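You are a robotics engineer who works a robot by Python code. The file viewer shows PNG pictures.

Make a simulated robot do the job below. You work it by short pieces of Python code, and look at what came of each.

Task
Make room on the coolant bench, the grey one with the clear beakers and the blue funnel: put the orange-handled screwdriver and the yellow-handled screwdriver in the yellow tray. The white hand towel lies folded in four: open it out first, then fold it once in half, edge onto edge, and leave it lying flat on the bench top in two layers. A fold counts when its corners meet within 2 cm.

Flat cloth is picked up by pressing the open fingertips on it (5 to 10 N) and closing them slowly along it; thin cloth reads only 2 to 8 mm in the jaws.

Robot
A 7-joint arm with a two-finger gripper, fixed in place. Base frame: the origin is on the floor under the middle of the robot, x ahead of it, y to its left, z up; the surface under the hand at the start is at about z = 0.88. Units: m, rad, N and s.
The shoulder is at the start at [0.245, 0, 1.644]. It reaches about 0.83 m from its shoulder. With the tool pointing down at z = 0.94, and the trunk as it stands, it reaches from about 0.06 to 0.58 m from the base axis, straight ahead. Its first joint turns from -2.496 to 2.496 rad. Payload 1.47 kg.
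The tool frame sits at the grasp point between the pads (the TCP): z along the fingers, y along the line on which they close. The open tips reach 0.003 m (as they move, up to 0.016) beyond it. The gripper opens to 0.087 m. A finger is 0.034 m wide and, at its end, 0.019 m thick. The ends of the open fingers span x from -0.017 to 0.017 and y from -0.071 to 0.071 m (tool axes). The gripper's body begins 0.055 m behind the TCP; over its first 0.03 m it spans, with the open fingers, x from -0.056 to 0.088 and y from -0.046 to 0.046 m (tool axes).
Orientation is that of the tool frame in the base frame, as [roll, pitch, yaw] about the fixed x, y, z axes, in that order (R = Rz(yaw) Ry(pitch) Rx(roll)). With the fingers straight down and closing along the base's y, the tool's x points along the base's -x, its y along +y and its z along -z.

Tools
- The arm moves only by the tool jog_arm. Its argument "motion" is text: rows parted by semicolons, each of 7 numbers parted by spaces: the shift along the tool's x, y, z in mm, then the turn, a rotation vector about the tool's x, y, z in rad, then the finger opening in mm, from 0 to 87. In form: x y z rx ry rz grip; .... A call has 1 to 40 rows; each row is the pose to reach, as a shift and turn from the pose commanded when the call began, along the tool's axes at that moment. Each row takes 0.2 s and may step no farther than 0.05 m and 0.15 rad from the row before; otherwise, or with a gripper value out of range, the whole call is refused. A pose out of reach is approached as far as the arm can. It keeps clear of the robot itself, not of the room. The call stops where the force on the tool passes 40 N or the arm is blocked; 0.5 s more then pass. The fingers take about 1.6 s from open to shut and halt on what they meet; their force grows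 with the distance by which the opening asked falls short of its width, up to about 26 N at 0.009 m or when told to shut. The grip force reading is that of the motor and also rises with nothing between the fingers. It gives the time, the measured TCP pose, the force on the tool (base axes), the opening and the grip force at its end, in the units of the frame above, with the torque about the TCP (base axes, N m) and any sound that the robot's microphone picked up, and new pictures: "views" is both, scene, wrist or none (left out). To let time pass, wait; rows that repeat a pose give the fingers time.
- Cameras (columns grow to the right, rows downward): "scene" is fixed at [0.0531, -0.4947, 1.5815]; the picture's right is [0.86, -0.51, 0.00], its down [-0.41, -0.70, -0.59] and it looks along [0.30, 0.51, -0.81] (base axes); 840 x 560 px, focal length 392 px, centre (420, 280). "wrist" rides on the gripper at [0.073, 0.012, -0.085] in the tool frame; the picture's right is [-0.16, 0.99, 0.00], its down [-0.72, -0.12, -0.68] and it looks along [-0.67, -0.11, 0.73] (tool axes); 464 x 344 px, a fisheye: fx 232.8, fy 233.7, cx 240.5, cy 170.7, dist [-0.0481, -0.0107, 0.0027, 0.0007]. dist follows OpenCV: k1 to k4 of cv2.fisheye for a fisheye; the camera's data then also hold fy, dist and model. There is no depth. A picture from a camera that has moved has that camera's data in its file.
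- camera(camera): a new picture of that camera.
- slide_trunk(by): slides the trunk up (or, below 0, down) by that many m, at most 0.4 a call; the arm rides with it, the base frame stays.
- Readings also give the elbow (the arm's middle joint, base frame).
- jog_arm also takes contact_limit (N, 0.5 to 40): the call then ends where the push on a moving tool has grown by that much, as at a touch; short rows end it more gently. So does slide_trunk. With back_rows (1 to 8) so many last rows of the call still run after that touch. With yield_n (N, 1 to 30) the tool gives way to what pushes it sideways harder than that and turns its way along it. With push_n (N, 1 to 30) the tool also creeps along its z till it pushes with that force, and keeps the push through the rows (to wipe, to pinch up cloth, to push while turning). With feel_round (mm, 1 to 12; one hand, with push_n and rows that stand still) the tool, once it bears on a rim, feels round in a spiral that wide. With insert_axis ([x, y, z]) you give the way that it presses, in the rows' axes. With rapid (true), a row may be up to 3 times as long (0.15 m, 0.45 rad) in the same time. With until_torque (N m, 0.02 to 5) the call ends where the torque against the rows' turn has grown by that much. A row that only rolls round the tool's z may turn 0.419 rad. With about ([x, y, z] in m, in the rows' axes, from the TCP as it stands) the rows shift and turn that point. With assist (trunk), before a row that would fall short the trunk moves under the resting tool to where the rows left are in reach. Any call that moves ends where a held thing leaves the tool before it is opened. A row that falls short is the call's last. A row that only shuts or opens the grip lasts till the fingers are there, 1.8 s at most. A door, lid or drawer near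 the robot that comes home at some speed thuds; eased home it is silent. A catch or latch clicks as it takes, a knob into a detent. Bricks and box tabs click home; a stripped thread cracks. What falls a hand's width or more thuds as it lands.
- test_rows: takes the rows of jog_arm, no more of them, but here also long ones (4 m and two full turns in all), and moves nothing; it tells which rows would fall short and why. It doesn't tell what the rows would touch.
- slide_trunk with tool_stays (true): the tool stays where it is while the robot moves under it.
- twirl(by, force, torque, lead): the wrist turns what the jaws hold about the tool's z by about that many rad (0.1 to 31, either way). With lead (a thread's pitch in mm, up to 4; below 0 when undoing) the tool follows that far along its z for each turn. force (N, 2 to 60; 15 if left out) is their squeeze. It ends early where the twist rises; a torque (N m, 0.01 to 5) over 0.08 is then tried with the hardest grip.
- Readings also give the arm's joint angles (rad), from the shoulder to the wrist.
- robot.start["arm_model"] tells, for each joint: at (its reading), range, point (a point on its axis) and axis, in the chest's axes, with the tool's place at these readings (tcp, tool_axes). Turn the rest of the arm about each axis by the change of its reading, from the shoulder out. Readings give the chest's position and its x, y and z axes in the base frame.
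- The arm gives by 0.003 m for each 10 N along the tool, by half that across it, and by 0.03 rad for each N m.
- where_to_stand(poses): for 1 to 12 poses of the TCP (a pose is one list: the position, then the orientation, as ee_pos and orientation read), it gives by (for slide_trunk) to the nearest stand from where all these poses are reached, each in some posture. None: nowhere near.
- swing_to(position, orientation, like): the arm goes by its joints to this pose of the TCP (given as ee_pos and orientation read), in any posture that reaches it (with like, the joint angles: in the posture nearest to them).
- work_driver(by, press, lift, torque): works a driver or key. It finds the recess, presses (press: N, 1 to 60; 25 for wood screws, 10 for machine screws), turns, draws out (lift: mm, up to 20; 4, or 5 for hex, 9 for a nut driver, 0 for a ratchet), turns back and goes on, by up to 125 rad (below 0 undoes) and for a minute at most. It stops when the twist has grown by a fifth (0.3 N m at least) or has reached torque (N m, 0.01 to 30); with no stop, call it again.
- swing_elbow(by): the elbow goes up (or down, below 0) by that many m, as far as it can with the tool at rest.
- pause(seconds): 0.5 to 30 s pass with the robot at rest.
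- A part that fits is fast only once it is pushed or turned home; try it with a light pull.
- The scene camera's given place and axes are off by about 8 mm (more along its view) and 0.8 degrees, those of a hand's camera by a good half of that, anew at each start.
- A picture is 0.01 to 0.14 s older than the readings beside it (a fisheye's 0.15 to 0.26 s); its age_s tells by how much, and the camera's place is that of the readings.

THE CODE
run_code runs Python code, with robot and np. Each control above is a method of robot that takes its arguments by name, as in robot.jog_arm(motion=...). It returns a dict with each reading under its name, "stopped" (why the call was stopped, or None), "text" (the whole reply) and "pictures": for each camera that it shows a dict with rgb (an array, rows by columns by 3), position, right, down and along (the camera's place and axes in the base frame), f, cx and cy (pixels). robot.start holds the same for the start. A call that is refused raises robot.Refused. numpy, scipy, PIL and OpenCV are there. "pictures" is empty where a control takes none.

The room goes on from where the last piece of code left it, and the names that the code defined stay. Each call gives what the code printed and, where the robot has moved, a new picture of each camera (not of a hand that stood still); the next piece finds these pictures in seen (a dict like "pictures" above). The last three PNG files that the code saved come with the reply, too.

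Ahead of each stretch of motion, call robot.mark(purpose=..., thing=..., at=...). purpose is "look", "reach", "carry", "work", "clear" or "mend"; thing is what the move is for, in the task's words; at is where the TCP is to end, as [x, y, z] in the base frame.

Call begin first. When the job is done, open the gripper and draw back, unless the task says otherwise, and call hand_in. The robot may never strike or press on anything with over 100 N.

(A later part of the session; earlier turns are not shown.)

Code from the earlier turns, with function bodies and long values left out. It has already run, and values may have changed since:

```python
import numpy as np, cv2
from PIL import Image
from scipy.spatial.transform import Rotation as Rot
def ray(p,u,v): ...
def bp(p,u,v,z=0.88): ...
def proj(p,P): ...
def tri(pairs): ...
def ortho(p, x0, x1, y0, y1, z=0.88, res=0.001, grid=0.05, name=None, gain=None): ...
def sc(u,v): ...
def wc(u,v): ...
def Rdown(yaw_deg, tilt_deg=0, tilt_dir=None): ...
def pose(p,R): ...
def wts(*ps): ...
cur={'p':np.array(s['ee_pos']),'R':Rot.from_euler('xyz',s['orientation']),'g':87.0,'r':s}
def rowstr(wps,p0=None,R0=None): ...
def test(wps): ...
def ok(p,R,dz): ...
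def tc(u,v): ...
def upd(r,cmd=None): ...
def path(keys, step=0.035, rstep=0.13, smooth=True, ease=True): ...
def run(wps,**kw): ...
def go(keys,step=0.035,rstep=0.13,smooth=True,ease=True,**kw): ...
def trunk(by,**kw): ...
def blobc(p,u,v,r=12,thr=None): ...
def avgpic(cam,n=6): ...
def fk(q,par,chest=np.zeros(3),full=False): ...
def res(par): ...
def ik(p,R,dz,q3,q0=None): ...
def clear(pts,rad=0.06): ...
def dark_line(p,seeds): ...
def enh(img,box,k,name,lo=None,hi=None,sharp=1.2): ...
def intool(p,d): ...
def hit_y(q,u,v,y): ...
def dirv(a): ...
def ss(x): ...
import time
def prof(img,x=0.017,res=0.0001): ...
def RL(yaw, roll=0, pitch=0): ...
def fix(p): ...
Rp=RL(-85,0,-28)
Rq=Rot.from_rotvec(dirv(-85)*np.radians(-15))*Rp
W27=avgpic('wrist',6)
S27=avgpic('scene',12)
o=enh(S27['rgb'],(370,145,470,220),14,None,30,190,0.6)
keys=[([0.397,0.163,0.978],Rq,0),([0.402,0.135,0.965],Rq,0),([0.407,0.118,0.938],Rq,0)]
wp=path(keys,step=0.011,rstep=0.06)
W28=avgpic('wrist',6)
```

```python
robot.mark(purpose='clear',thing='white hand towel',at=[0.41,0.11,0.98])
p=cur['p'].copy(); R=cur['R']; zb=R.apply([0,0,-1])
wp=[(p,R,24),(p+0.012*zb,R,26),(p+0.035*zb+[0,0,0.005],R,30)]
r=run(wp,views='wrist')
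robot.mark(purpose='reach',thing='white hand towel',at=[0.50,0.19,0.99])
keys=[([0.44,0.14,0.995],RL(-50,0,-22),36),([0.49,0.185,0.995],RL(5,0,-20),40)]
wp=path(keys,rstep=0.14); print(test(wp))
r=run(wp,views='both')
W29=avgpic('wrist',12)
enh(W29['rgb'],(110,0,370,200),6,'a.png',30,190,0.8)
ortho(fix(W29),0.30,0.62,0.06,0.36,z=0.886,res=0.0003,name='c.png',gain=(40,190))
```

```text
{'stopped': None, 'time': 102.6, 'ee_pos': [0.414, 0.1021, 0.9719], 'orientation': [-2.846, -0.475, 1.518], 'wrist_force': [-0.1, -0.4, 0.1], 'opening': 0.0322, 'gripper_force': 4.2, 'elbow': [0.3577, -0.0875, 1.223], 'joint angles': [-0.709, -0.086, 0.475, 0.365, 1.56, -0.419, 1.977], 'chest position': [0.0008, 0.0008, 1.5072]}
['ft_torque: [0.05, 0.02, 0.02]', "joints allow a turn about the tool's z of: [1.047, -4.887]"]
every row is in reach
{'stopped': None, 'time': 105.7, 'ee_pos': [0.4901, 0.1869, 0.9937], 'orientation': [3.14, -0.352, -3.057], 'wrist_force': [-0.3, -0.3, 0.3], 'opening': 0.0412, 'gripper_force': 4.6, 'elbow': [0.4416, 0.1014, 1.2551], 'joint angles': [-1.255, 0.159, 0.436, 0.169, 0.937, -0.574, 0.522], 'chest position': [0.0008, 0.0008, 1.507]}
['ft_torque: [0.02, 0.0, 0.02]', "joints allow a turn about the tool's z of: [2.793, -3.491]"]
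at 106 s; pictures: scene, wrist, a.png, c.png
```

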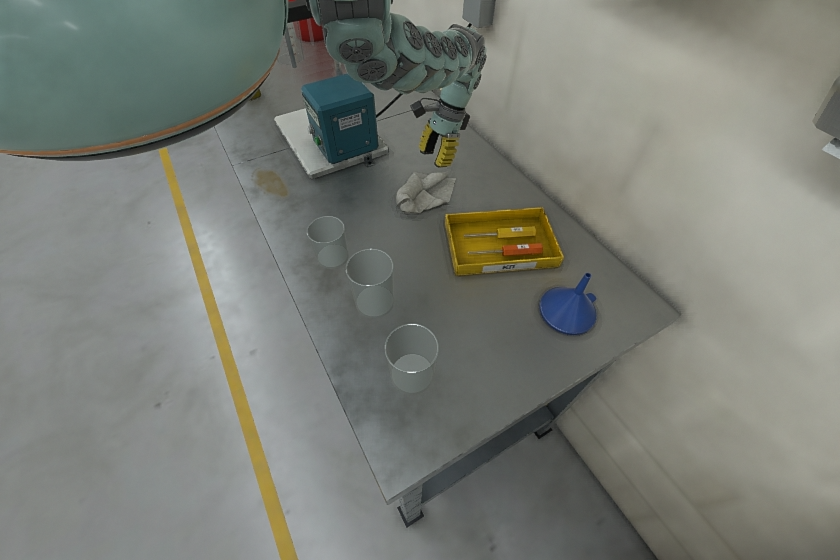

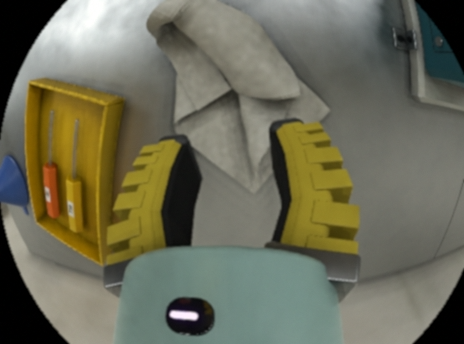

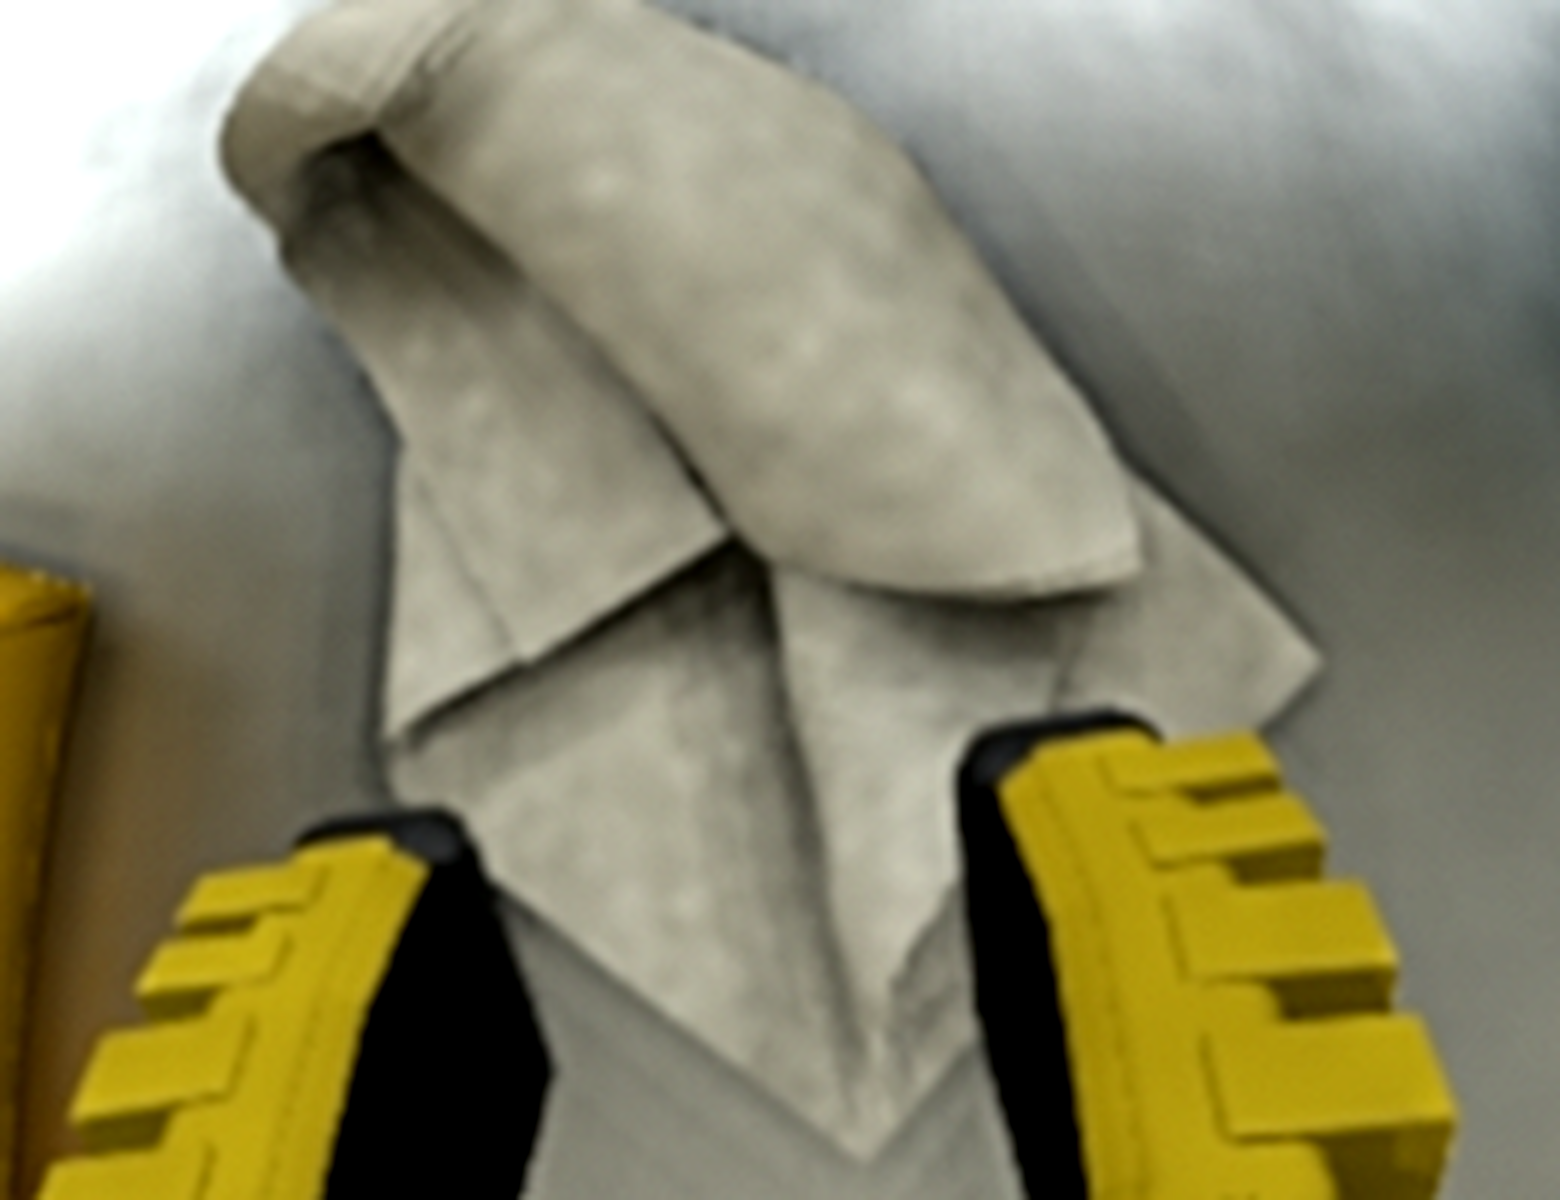

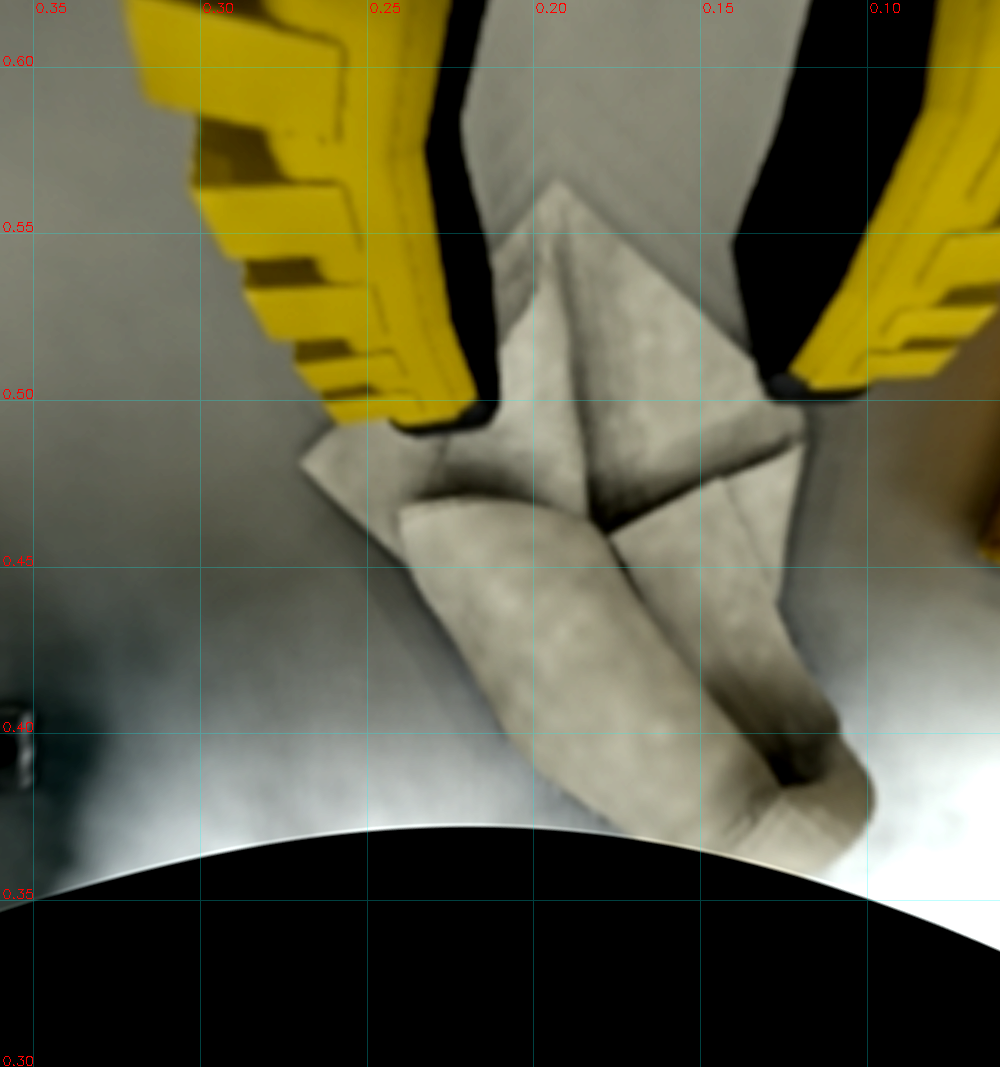

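```python
S29=avgpic('scene',24)
enh(S29['rgb'],(385,160,470,222),18,'a.png',50,190,0.6)
enh(W29['rgb'],(215,120,285,205),14,'b.png',70,170,1.2)
```

```text
at 106 s; pictures: a.png, b.png
```

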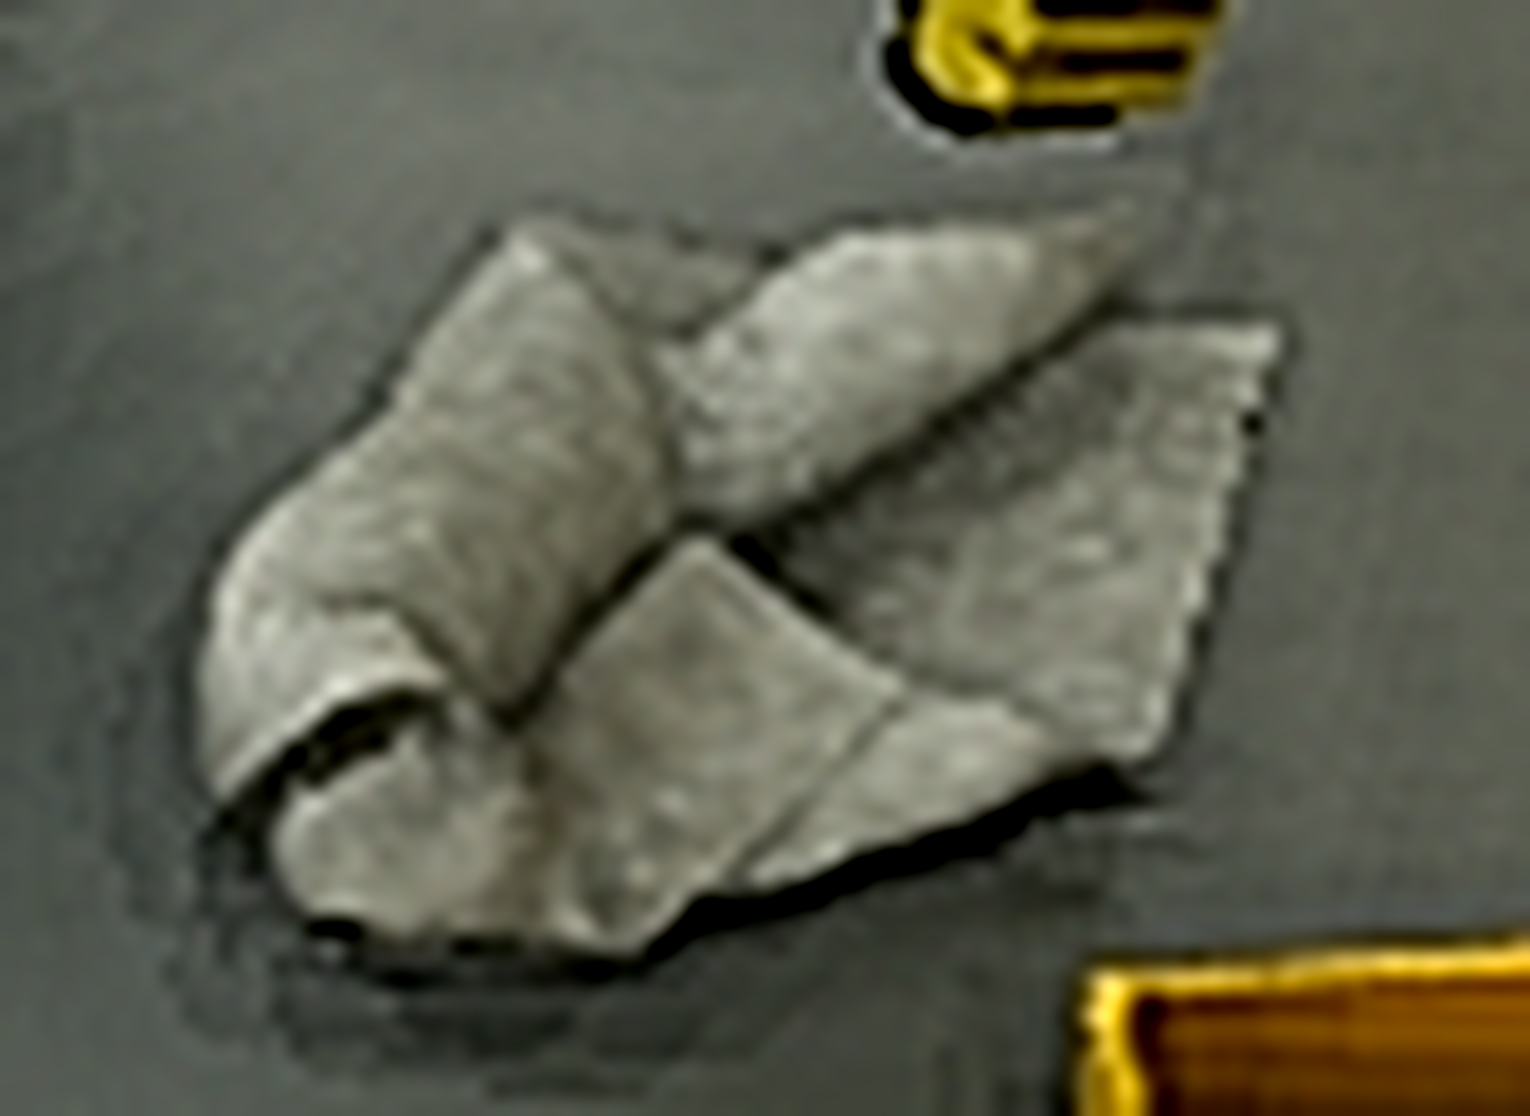

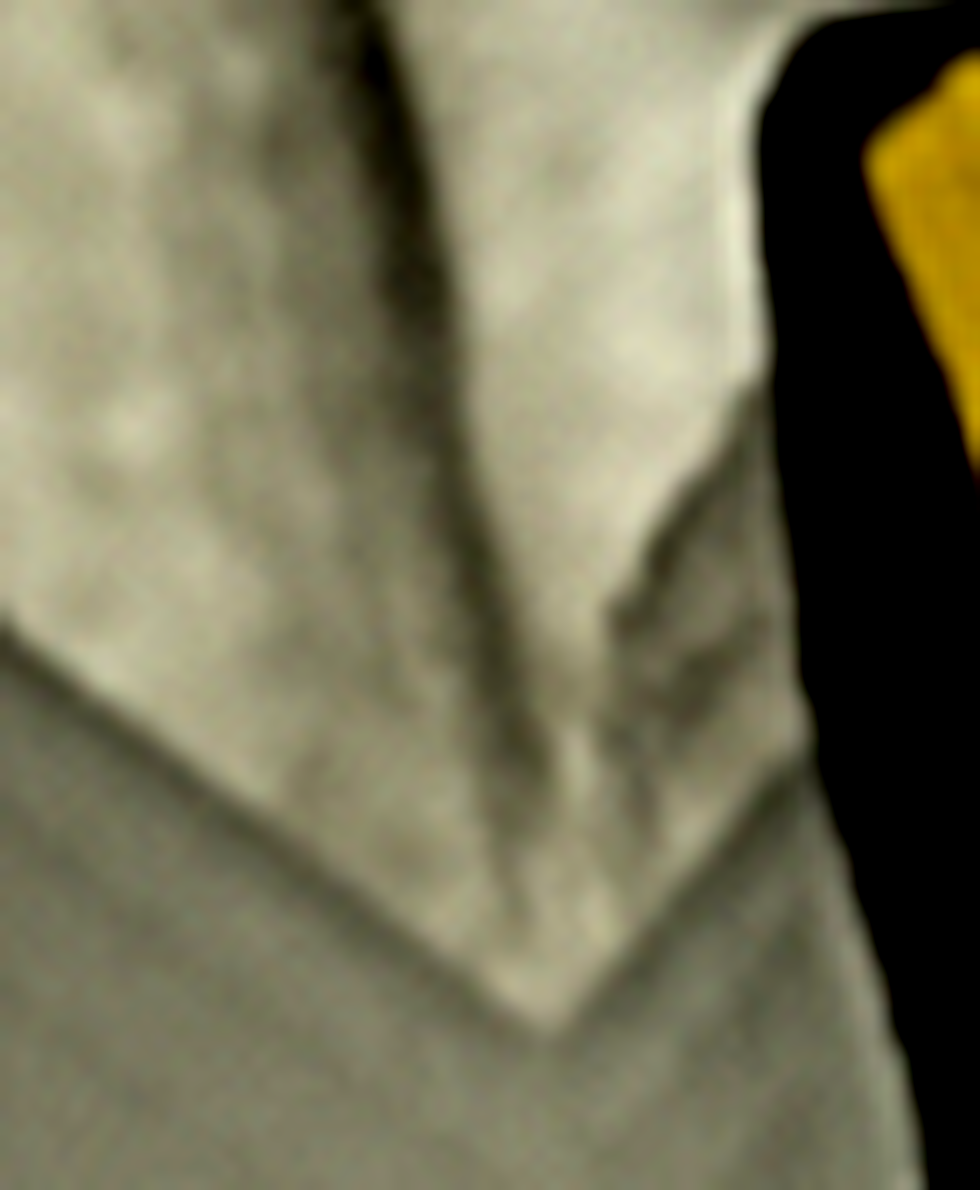

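```python
Wf=fix(W29)
X4=bp(Wf,253.8,193.2,0.8825); print(X4,proj(S29,X4),tri([(Wf,253.8,193.2),(S29,455.6,177.6)]))
off=proj(S29,X4)-np.array([455.6,177.6])
def sp(x,y): return np.array([385+x/18-.47,160+y/18-.47])+off
print('tip',tri([(Wf,255.2,171.6),(S29,*sp(1135,208))]))
print('tip28',tri([(Wf,255.2,171.6),(fix(W28),130+1270/4-.4,182/4-.4)]))
W28f=fix(W28)
# points along the horn's two edges: wrist ray against the scene outline
def along(wp_,uv,sline,p2):
    L=np.vstack([np.linspace(a,b,30) for a,b in zip(sline[:-1],sline[1:])]); c=[]
    for z in np.arange(0.88,0.96,0.001):
        P=bp(wp_,*uv,z); c.append((np.linalg.norm(L-proj(p2,P),axis=1).min(),*P))
    return np.round(min(c),3)
low=[sp(1135,208),sp(1110,275),sp(950,400),sp(730,520)]
top=[sp(1135,208),sp(1020,235),sp(850,235),sp(760,290),sp(680,345)]
for a in [(540,690),(480,490),(450,250),(400,30)]: print('free edge',along(Wf,(215+a[0]/14-.46,120+a[1]/14-.46),low,S29))
for a in [(610,610),(680,490),(755,380)]: print('short edge',along(Wf,(215+a[0]/14-.46,120+a[1]/14-.46),top,S29))
print('L1 corner',tri([(Wf,110+730/6-.4,530/6-.4),(S29,*sp(700,535))]))
print('K4',tri([(Wf,110+1138/6-.4,568/6-.4),(S29,*sp(525,235))]))
```

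```text
[0.56807679 0.19320482 0.8825    ] [455.00683103 177.02691908] (array([0.56990283, 0.19308583, 0.87973649]), [array([-0. ,  0.3]), array([-0.1,  0. ])])
tip (array([0.53552651, 0.19466343, 0.91353175]), [array([-1.3,  5.7]), array([-1.8,  0.9])])
tip28 (array([0.53113448, 0.19407839, 0.91800782]), [array([-2.2,  3.3]), array([-4.3, -3.7])])
free edge [0.023 0.532 0.194 0.902]
free edge [0.134 0.519 0.191 0.9  ]
free edge [0.164 0.504 0.19  0.896]
free edge [0.185 0.489 0.187 0.897]
short edge [0.139 0.522 0.199 0.914]
short edge [0.053 0.515 0.203 0.914]
short edge [0.112 0.508 0.208 0.913]
L1 corner (array([0.45810284, 0.17934676, 0.90038938]), [array([ 0.1, -0.1]), array([ 0.1, -0. ])])
K4 (array([0.46339271, 0.2356367 , 0.91250684]), [array([ 1. , -1.6]), array([ 0.6, -0. ])])
at 106 s; pictures: none, as the robot has not moved
```

```python
Rh=RL(170,0,25); Ph=np.array([0.525,0.199,0.9115])
print(Rh.apply([0,0,1]))
for dz in (0.06,0.08,0.1,0.12):
    o=np.array([0,0,dz])
    wp=[([0.5,0.19,1.02],RL(60,0,-10),40),([0.51,0.195,1.03],RL(120,0,10),40),(Ph+[0.02,0,0.04]+o,Rh,40),(Ph+o,Rh,40)]
    print(dz,test(wp)[:200])
for P,R,nm in [((0.64,0.335,1.24),RL(135,0,-50),'hang'),((0.55,0.245,1.19),RL(135,0,-50),'a'),((0.47,0.165,1.05),RL(135,0,-45),'b'),((0.39,0.09,0.92),RL(135,0,-30),'end')]:
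    for dz in (-0.1,-0.05,0,0.05,0.1):
        o=[]
        for q3 in (-0.3,0,0.3):
            q0=np.array([-np.arctan2(P[1]+0.08,P[0]-0.33),0.2,q3,0.3,0,-0.5,-1.2])
            q,e,pts=ik(np.array(P),R,dz,q3,q0); o.append((round(float(e),3),clear(pts).tolist()))
        print(nm,dz,o)
```

```text
[-0.41619774  0.07338689 -0.90630779]
0.06 would fall short: row 4 (row 4: the arm can't take that pose from this posture; short by 0.033 m and 0.0 rad; the last pose is in reach with the trunk moved by -0.05 m; with assist the robot looks for
0.08 every row is in reach
0.1 every row is in reach
0.12 every row is in reach
hang -0.1 [(0.024, [0.345, 0.219, 0.382]), (0.016, [0.345, 0.219, 0.381]), (0.029, [0.345, 0.219, 0.382])]
hang -0.05 [(0.028, [0.39, 0.222, 0.385]), (0.021, [0.39, 0.221, 0.383]), (0.033, [0.389, 0.222, 0.386])]
hang 0 [(0.036, [0.434, 0.226, 0.39]), (0.029, [0.435, 0.225, 0.388]), (0.041, [0.433, 0.227, 0.392])]
hang 0.05 [(0.047, [0.474, 0.232, 0.398]), (0.039, [0.477, 0.23, 0.395]), (0.052, [0.471, 0.234, 0.4])]
hang 0.1 [(0.062, [0.505, 0.242, 0.409]), (0.053, [0.506, 0.239, 0.405]), (0.066, [0.495, 0.245, 0.411])]
a -0.1 [(0.009, [0.24, 0.157, 0.273]), (0.044, [0.224, 0.132, 0.248]), (0.039, [0.294, 0.14, 0.309])]
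a -0.05 [(0.0, [0.283, 0.161, 0.313]), (0.024, [0.27, 0.143, 0.294]), (0.024, [0.307, 0.144, 0.313])]
a 0 [(0.0, [0.322, 0.161, 0.328]), (0.0, [0.31, 0.161, 0.328]), (0.004, [0.326, 0.157, 0.325])]
a 0.05 [(0.0, [0.372, 0.161, 0.328]), (0.0, [0.355, 0.161, 0.328]), (0.0, [0.371, 0.161, 0.328])]
a 0.1 [(0.006, [0.406, 0.166, 0.332]), (0.0, [0.407, 0.161, 0.328]), (0.01, [0.406, 0.17, 0.335])]
b -0.1 [(0.0, [0.155, 0.092, 0.2]), (0.036, [0.125, 0.093, 0.173]), (0.07, [0.192, 0.014, 0.139])]
b -0.05 [(0.0, [0.191, 0.092, 0.2]), (0.006, [0.174, 0.091, 0.196]), (0.033, [0.206, 0.071, 0.172])]
b 0 [(0.0, [0.23, 0.092, 0.2]), (0.0, [0.219, 0.092, 0.2]), (0.0, [0.238, 0.092, 0.2])]
b 0.05 [(0.0, [0.238, 0.092, 0.2]), (0.0, [0.238, 0.092, 0.2]), (0.0, [0.238, 0.092, 0.2])]
b 0.1 [(0.018, [0.243, 0.115, 0.217]), (0.009, [0.24, 0.104, 0.208]), (0.02, [0.243, 0.118, 0.219])]
end -0.1 [(0.0, [0.101, 0.165, 0.099]), (0.0, [0.076, 0.165, 0.099]), (0.0, [0.101, 0.165, 0.099])]
end -0.05 [(0.0, [0.101, 0.165, 0.099]), (0.0, [0.101, 0.165, 0.099]), (0.0, [0.101, 0.165, 0.099])]
end 0 [(0.0, [0.101, 0.163, 0.099]), (0.0, [0.101, 0.165, 0.099]), (0.0, [0.101, 0.165, 0.099])]
end 0.05 [(0.023, [0.125, 0.16, 0.122]), (0.0, [0.101, 0.163, 0.099]), (0.027, [0.132, 0.163, 0.126])]
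end 0.1 [(0.068, [0.17, 0.167, 0.17]), (0.04, [0.127, 0.192, 0.139]), (0.07, [0.176, 0.172, 0.171])]
at 106 s; pictures: scene, wrist
```

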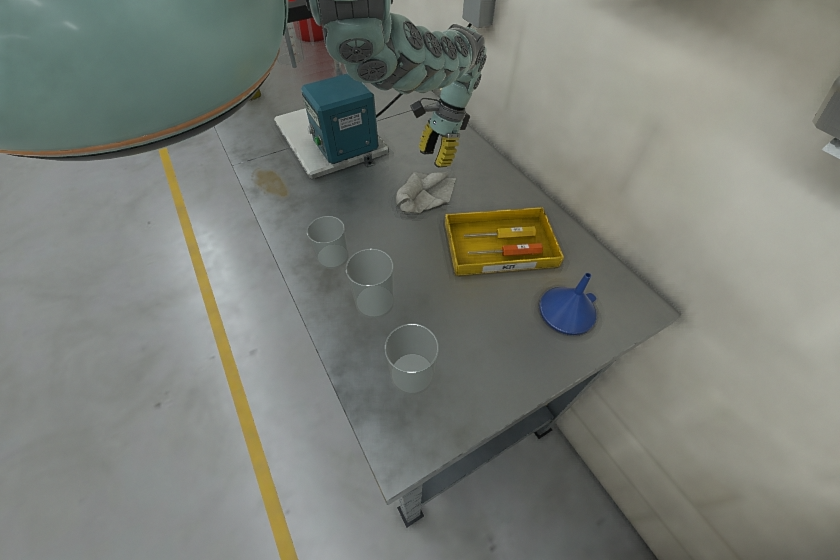

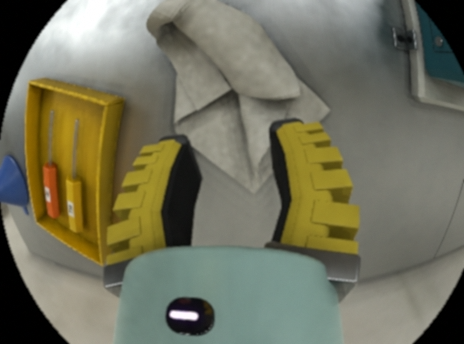

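```python
robot.mark(purpose='reach',thing='white hand towel',at=[0.525,0.199,0.9115])
keys=[([0.505,0.19,1.01],RL(60,0,-8),40),([0.52,0.195,1.025],RL(120,0,10),40),(Ph+[0.014,-0.002,0.03+0.085],Rh,40)]
wp=path(keys,rstep=0.145); print(len(wp),test(wp))
r=run(wp)
r=trunk(-0.085)
W30=avgpic('wrist',10); S30=avgpic('scene',6)
enh(W30['rgb'],(140,60,340,240),6,'a.png',20,190,0.8)
```

```text
22 every row is in reach
{'stopped': None, 'time': 110.6, 'ee_pos': [0.5389, 0.1988, 1.0254], 'orientation': [3.141, 0.438, -0.178], 'wrist_force': [0.3, 0.2, -1.0], 'opening': 0.0412, 'gripper_force': 4.1, 'elbow': [0.4936, 0.1278, 1.2934], 'joint angles': [-0.888, 0.312, 0.281, 0.073, 0.541, -0.571, -2.641], 'chest position': [-0.0001, 0.0002, 1.5064]}
['ft_torque: [0.0, 0.02, -0.02]', "joints allow a turn about the tool's z of: [5.76, -0.349]"]
{'stopped': None, 'time': 112.3, 'ee_pos': [0.5389, 0.1991, 0.9413], 'orientation': [3.141, 0.438, -0.18], 'wrist_force': [-0.4, -0.4, -0.4], 'opening': 0.0412, 'gripper_force': 4.2, 'elbow': [0.4934, 0.131, 1.2094], 'joint angles': [-0.899, 0.316, 0.286, 0.07, 0.541, -0.567, -2.646], 'chest position': [0.0001, -0.0006, 1.4219]}
['ft_torque: [0.04, 0.03, 0.01]']
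at 112 s; pictures: scene, wrist, a.png
```

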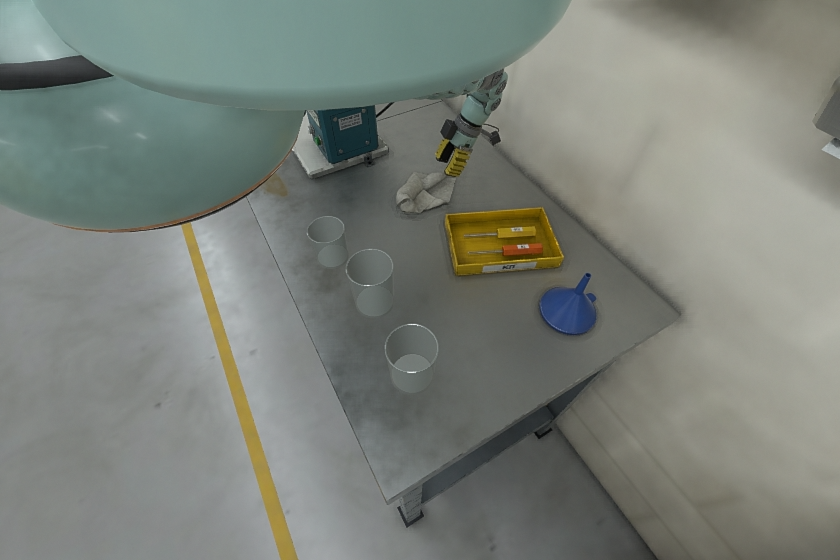

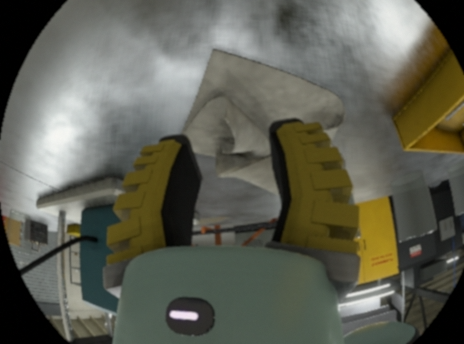

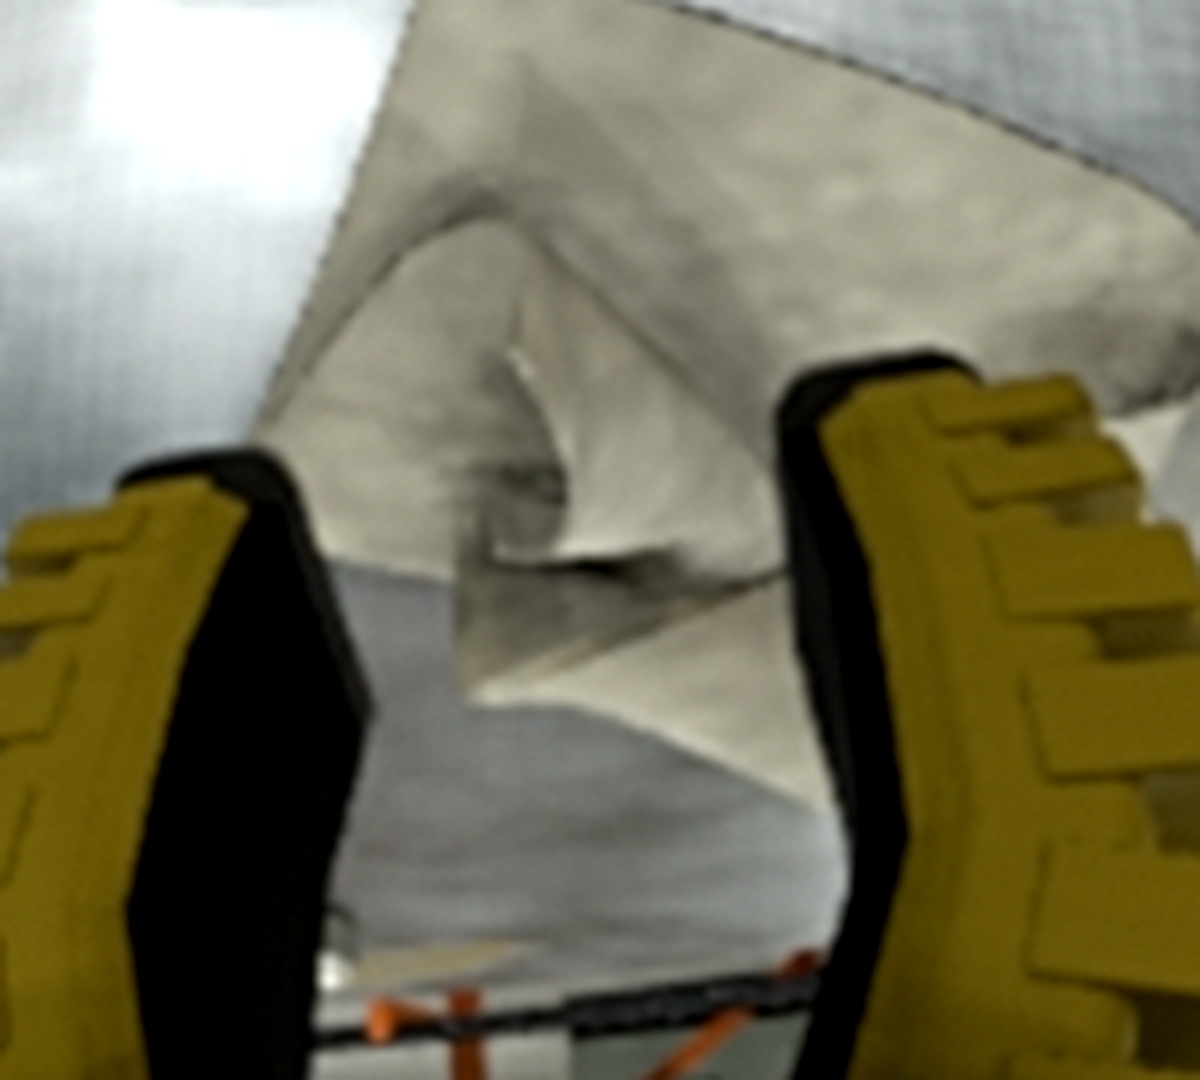

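```python
W30=avgpic('wrist',24); Wg=fix(W30)
o=enh(W30['rgb'],(175,70,285,185),10,None,50,170,1.2)
pts={'tip':(0.54,0.195,0.913),'f1':(0.532,0.194,0.902),'f2':(0.519,0.191,0.9),'f3':(0.504,0.19,0.896),'f4':(0.489,0.187,0.897),'s1':(0.522,0.199,0.914),'s2':(0.515,0.203,0.914),'s3':(0.508,0.208,0.913),'K4':(0.4634,0.2356,0.9125),'K1':(0.48,0.27,0.886),'L4':(0.568,0.193,0.8825)}
for n,P in pts.items():
    q=(proj(Wg,P)-[175,70]+.5)*10; cv2.circle(o,(int(q[0]),int(q[1])),4,(255,0,0),-1); cv2.putText(o,n,(int(q[0])+5,int(q[1])),0,0.6,(255,0,0),1)
Image.fromarray(o).save('a.png')
print(proj(Wg,pts['L4']))
print(tri([(Wg,140+512/6-.4,60+350/6-.4),(S29,*sp(1135,208))]))
print(tri([(Wg,140+490/6-.4,60+215/6-.4),(S29,*sp(1135,208))]))
print(tri([(Wg,140+512/6-.4,60+350/6-.4),(fix(W28),130+1270/4-.4,182/4-.4)]))
enh(W28['rgb'],(360,0,464,75),12,'b.png',50,170,1.2)
```

```text
[221.26541506  43.7919681 ]
(array([0.54321877, 0.19999188, 0.91202437]), [array([ 2.5, -3.3]), array([-0.4, -0.7])])
(array([0.54833928, 0.20258116, 0.90374073]), [array([-2.3,  3.1]), array([0.5, 0.6])])
(array([0.54084486, 0.1989149 , 0.91074192]), [array([ 5.8, -3.3]), array([ 0. , -5.1])])
at 112 s; pictures: a.png, b.png
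```

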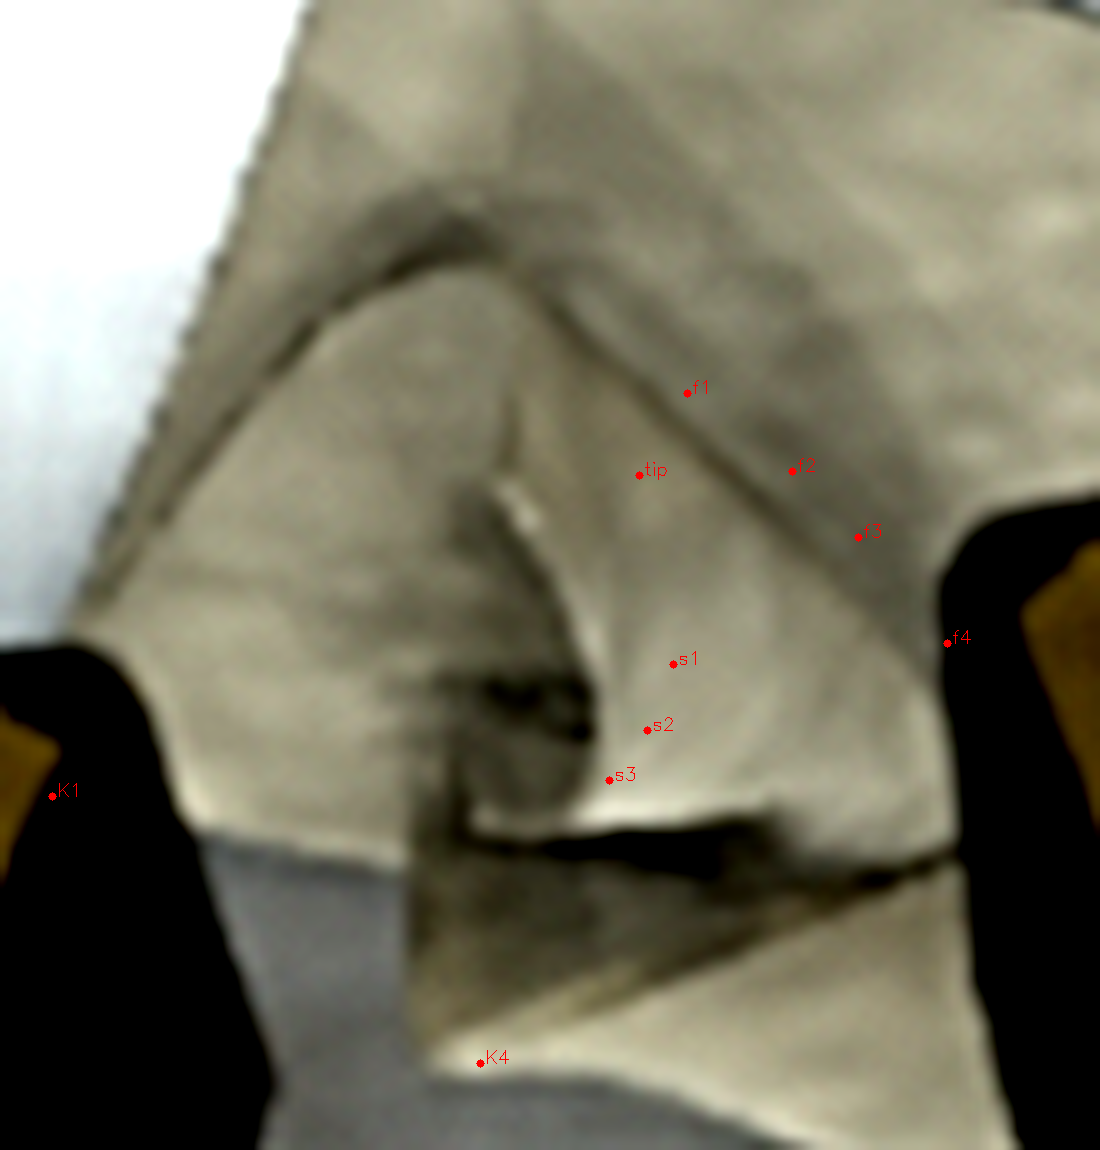

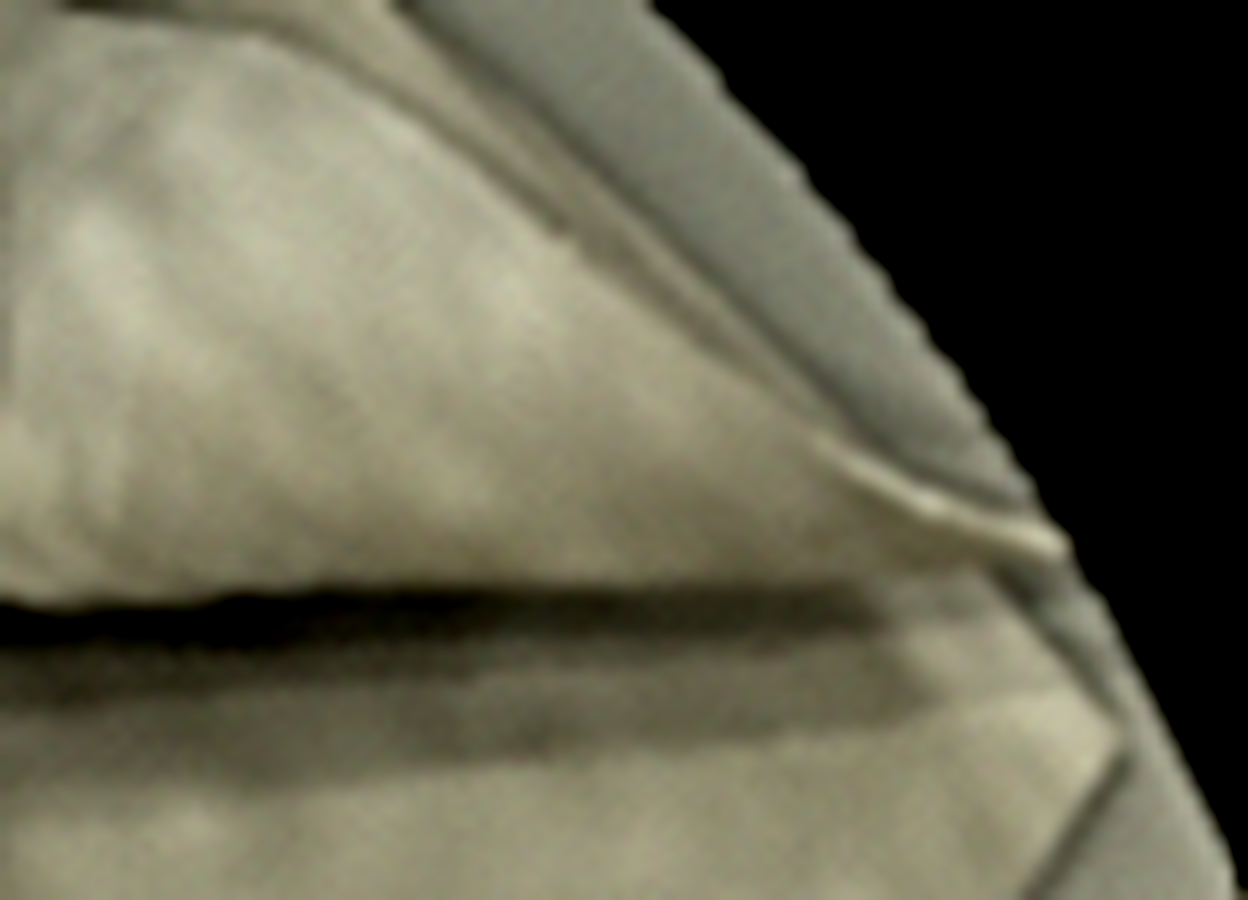

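```python
Ph=np.array([0.531,0.2005,0.9105])
wp=[(cur['p']+(Ph-cur['p'])*f,Rh,36) for f in (0.25,0.6,0.9,1.0)]
r=run(wp)
a=enh(avgpic('wrist',5)['rgb'],(160,60,320,220),5,None,20,190,0.8)
r=run([(Ph,Rh,g) for g in (26,16,8,0,0)])
W31=avgpic('wrist',6)
b=enh(W31['rgb'],(160,60,320,220),5,None,20,190,0.8)
Image.fromarray(np.hstack([a,b])).save('a.png')
```

```text
{'stopped': None, 'time': 113.6, 'ee_pos': [0.5308, 0.2003, 0.9112], 'orientation': [-3.137, 0.435, -0.172], 'wrist_force': [-0.1, 0.1, -0.5], 'opening': 0.0375, 'gripper_force': 4.7, 'elbow': [0.5, 0.1295, 1.2019], 'joint angles': [-0.675, 0.339, 0.14, 0.019, 0.384, -0.499, -2.662], 'chest position': [0.0001, -0.0006, 1.4219]}
['ft_torque: [-0.01, 0.01, 0.0]', "joints allow a turn about the tool's z of: [5.585, -0.349]"]
{'stopped': None, 'time': 115.8, 'ee_pos': [0.5311, 0.2004, 0.9116], 'orientation': [-3.137, 0.435, -0.172], 'wrist_force': [-0.3, -0.2, 0.8], 'opening': 0.0, 'gripper_force': 20.0, 'elbow': [0.5, 0.1295, 1.2019], 'joint angles': [-0.677, 0.339, 0.14, 0.019, 0.386, -0.499, -2.662], 'chest position': [0.0002, -0.0006, 1.4219]}
['mean force: [-0.03, -0.12, 0.06]', 'ft_torque: [-0.01, -0.03, 0.04]', "joints allow a turn about the tool's z of: [5.585, -0.349]"]
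at 117 s; pictures: scene, wrist, a.png
```

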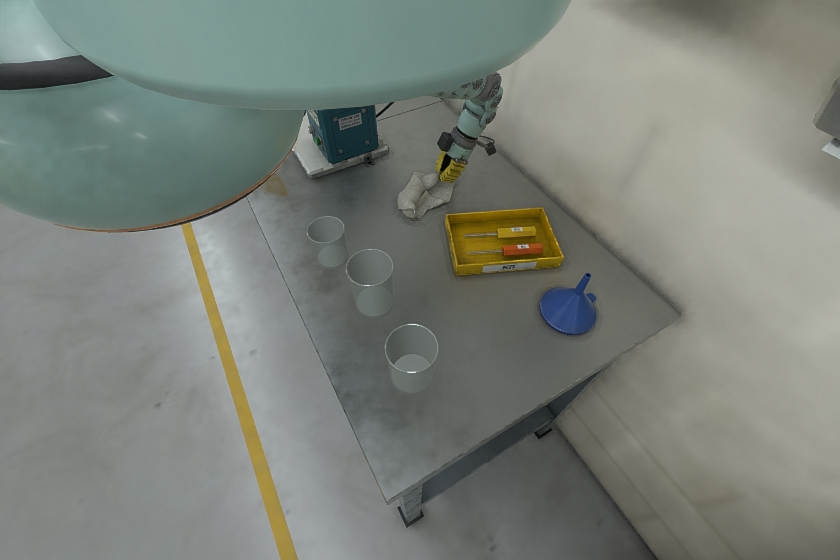

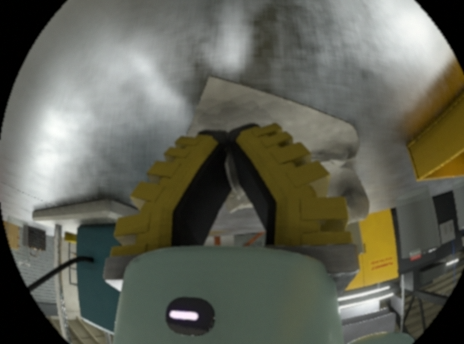

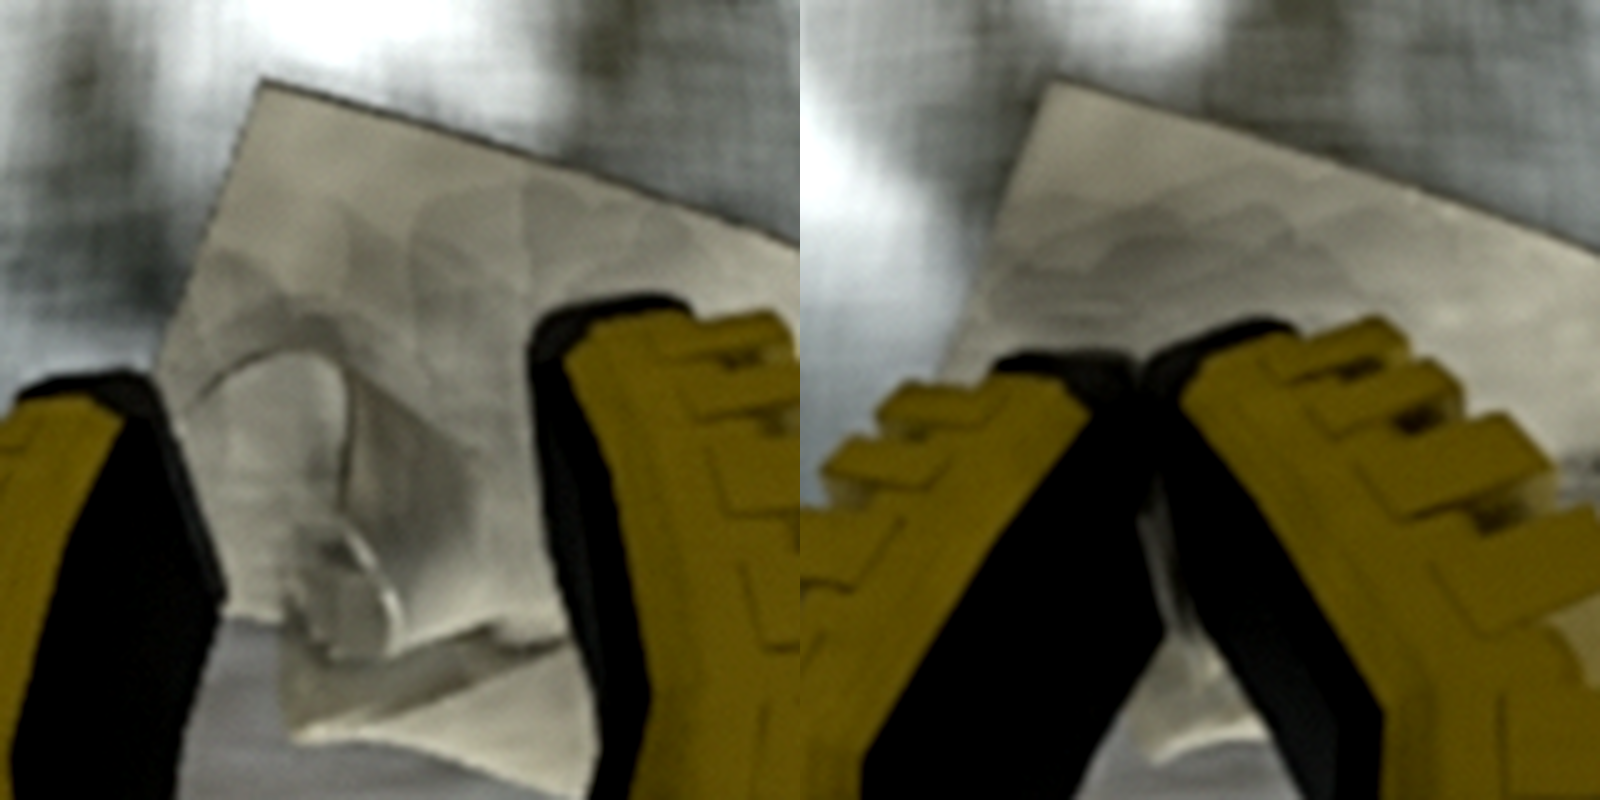

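```python
robot.mark(purpose='work',thing='white hand towel',at=[0.55,0.24,1.24])
keys=[([0.53,0.202,0.96],RL(168,0,18),0),([0.535,0.215,1.03],RL(155,0,0),0),([0.55,0.235,1.10],RL(140,-8,-18),0)]
wp=path(keys,step=0.022,rstep=0.1); print(len(wp),test(wp)); print(keys[-1][1].apply([0,0,1]))
r=run(wp,views='both')
Image.fromarray(r['pictures']['wrist']['rgb']).resize((928,688),Image.BICUBIC).save('a.png')
```

```text
12 every row is in reach
[ 0.32180107 -0.09723752 -0.9418009 ]
{'stopped': None, 'time': 121.5, 'ee_pos': [0.5503, 0.2339, 1.0993], 'orientation': [-2.987, -0.31, -0.744], 'wrist_force': [-1.1, 0.0, 0.4], 'opening': 0.0, 'gripper_force': 20.1, 'elbow': [0.3317, 0.2112, 1.2426], 'joint angles': [-0.572, 0.169, -0.51, 0.452, -1.356, -0.63, -2.192], 'chest position': [-0.0003, 0.0002, 1.4188]}
['ft_torque: [0.02, 0.04, -0.03]', "joints allow a turn about the tool's z of: [5.061, -0.698]"]
at 122 s; pictures: scene, wrist, a.png
```

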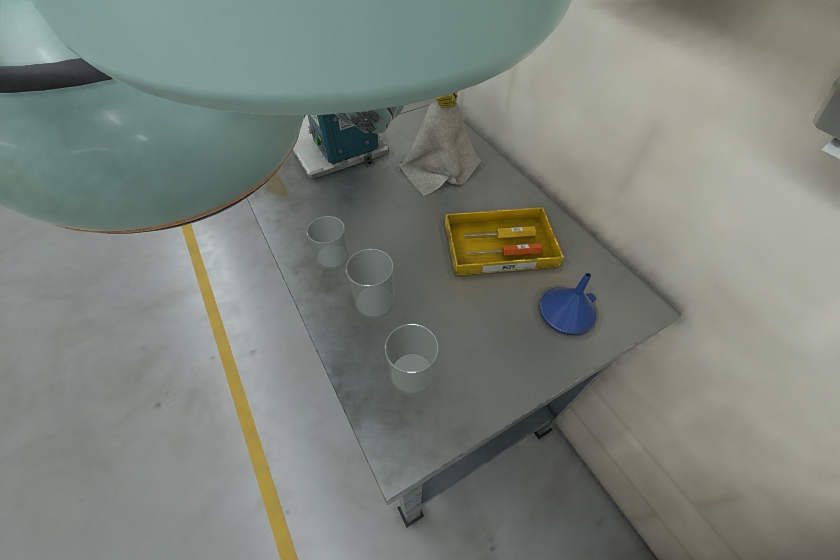

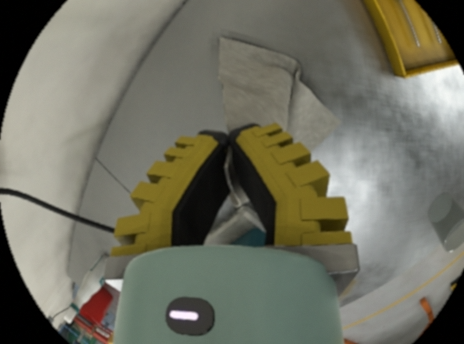

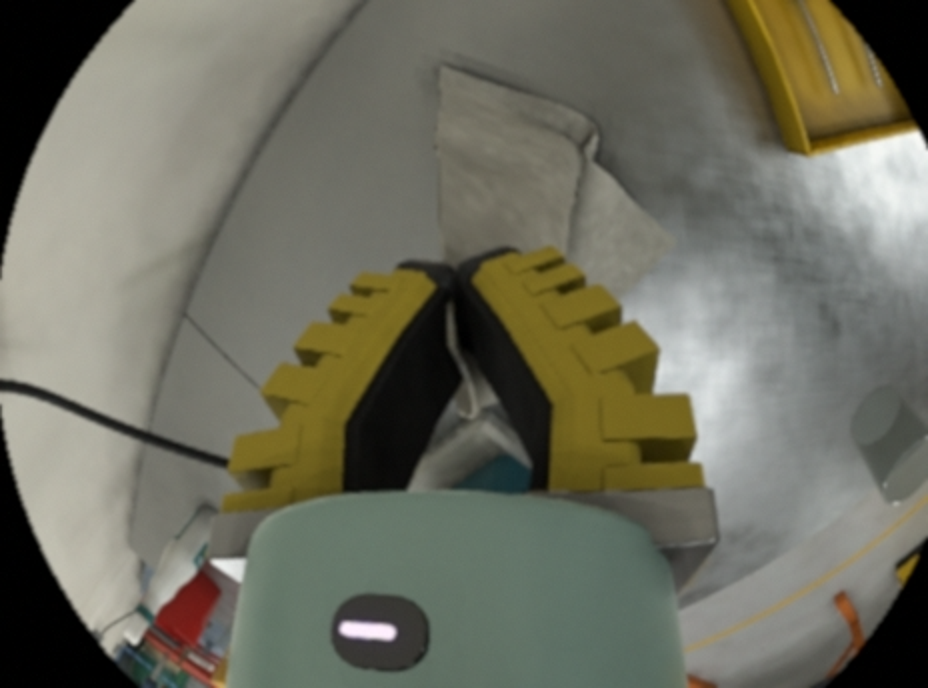

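```python
Image.fromarray(r['pictures']['scene']['rgb'][80:210,380:510]).resize((910,910),Image.BICUBIC).save('c.png')
r=trunk(0.14)
time.sleep(3.5)
W32=avgpic('wrist',3); S32=avgpic('scene',4)
enh(W32['rgb'],(130,20,380,250),5,'a.png',20,190,0.8)
enh(S32['rgb'],(380,0,520,200),6,'b.png',30,190,0.6)
```

```text
{'stopped': None, 'time': 128.0, 'ee_pos': [0.5511, 0.2349, 1.2395], 'orientation': [-2.986, -0.309, -0.744], 'wrist_force': [0.3, 0.5, -1.1], 'opening': 0.0, 'gripper_force': 19.4, 'elbow': [0.3344, 0.2125, 1.3835], 'joint angles': [-0.569, 0.168, -0.511, 0.452, -1.353, -0.63, -2.192], 'chest position': [0.0004, 0.0003, 1.5601]}
['ft_torque: [0.01, -0.01, -0.01]']
at 133 s; pictures: scene, wrist, c.png, a.png, b.png
```

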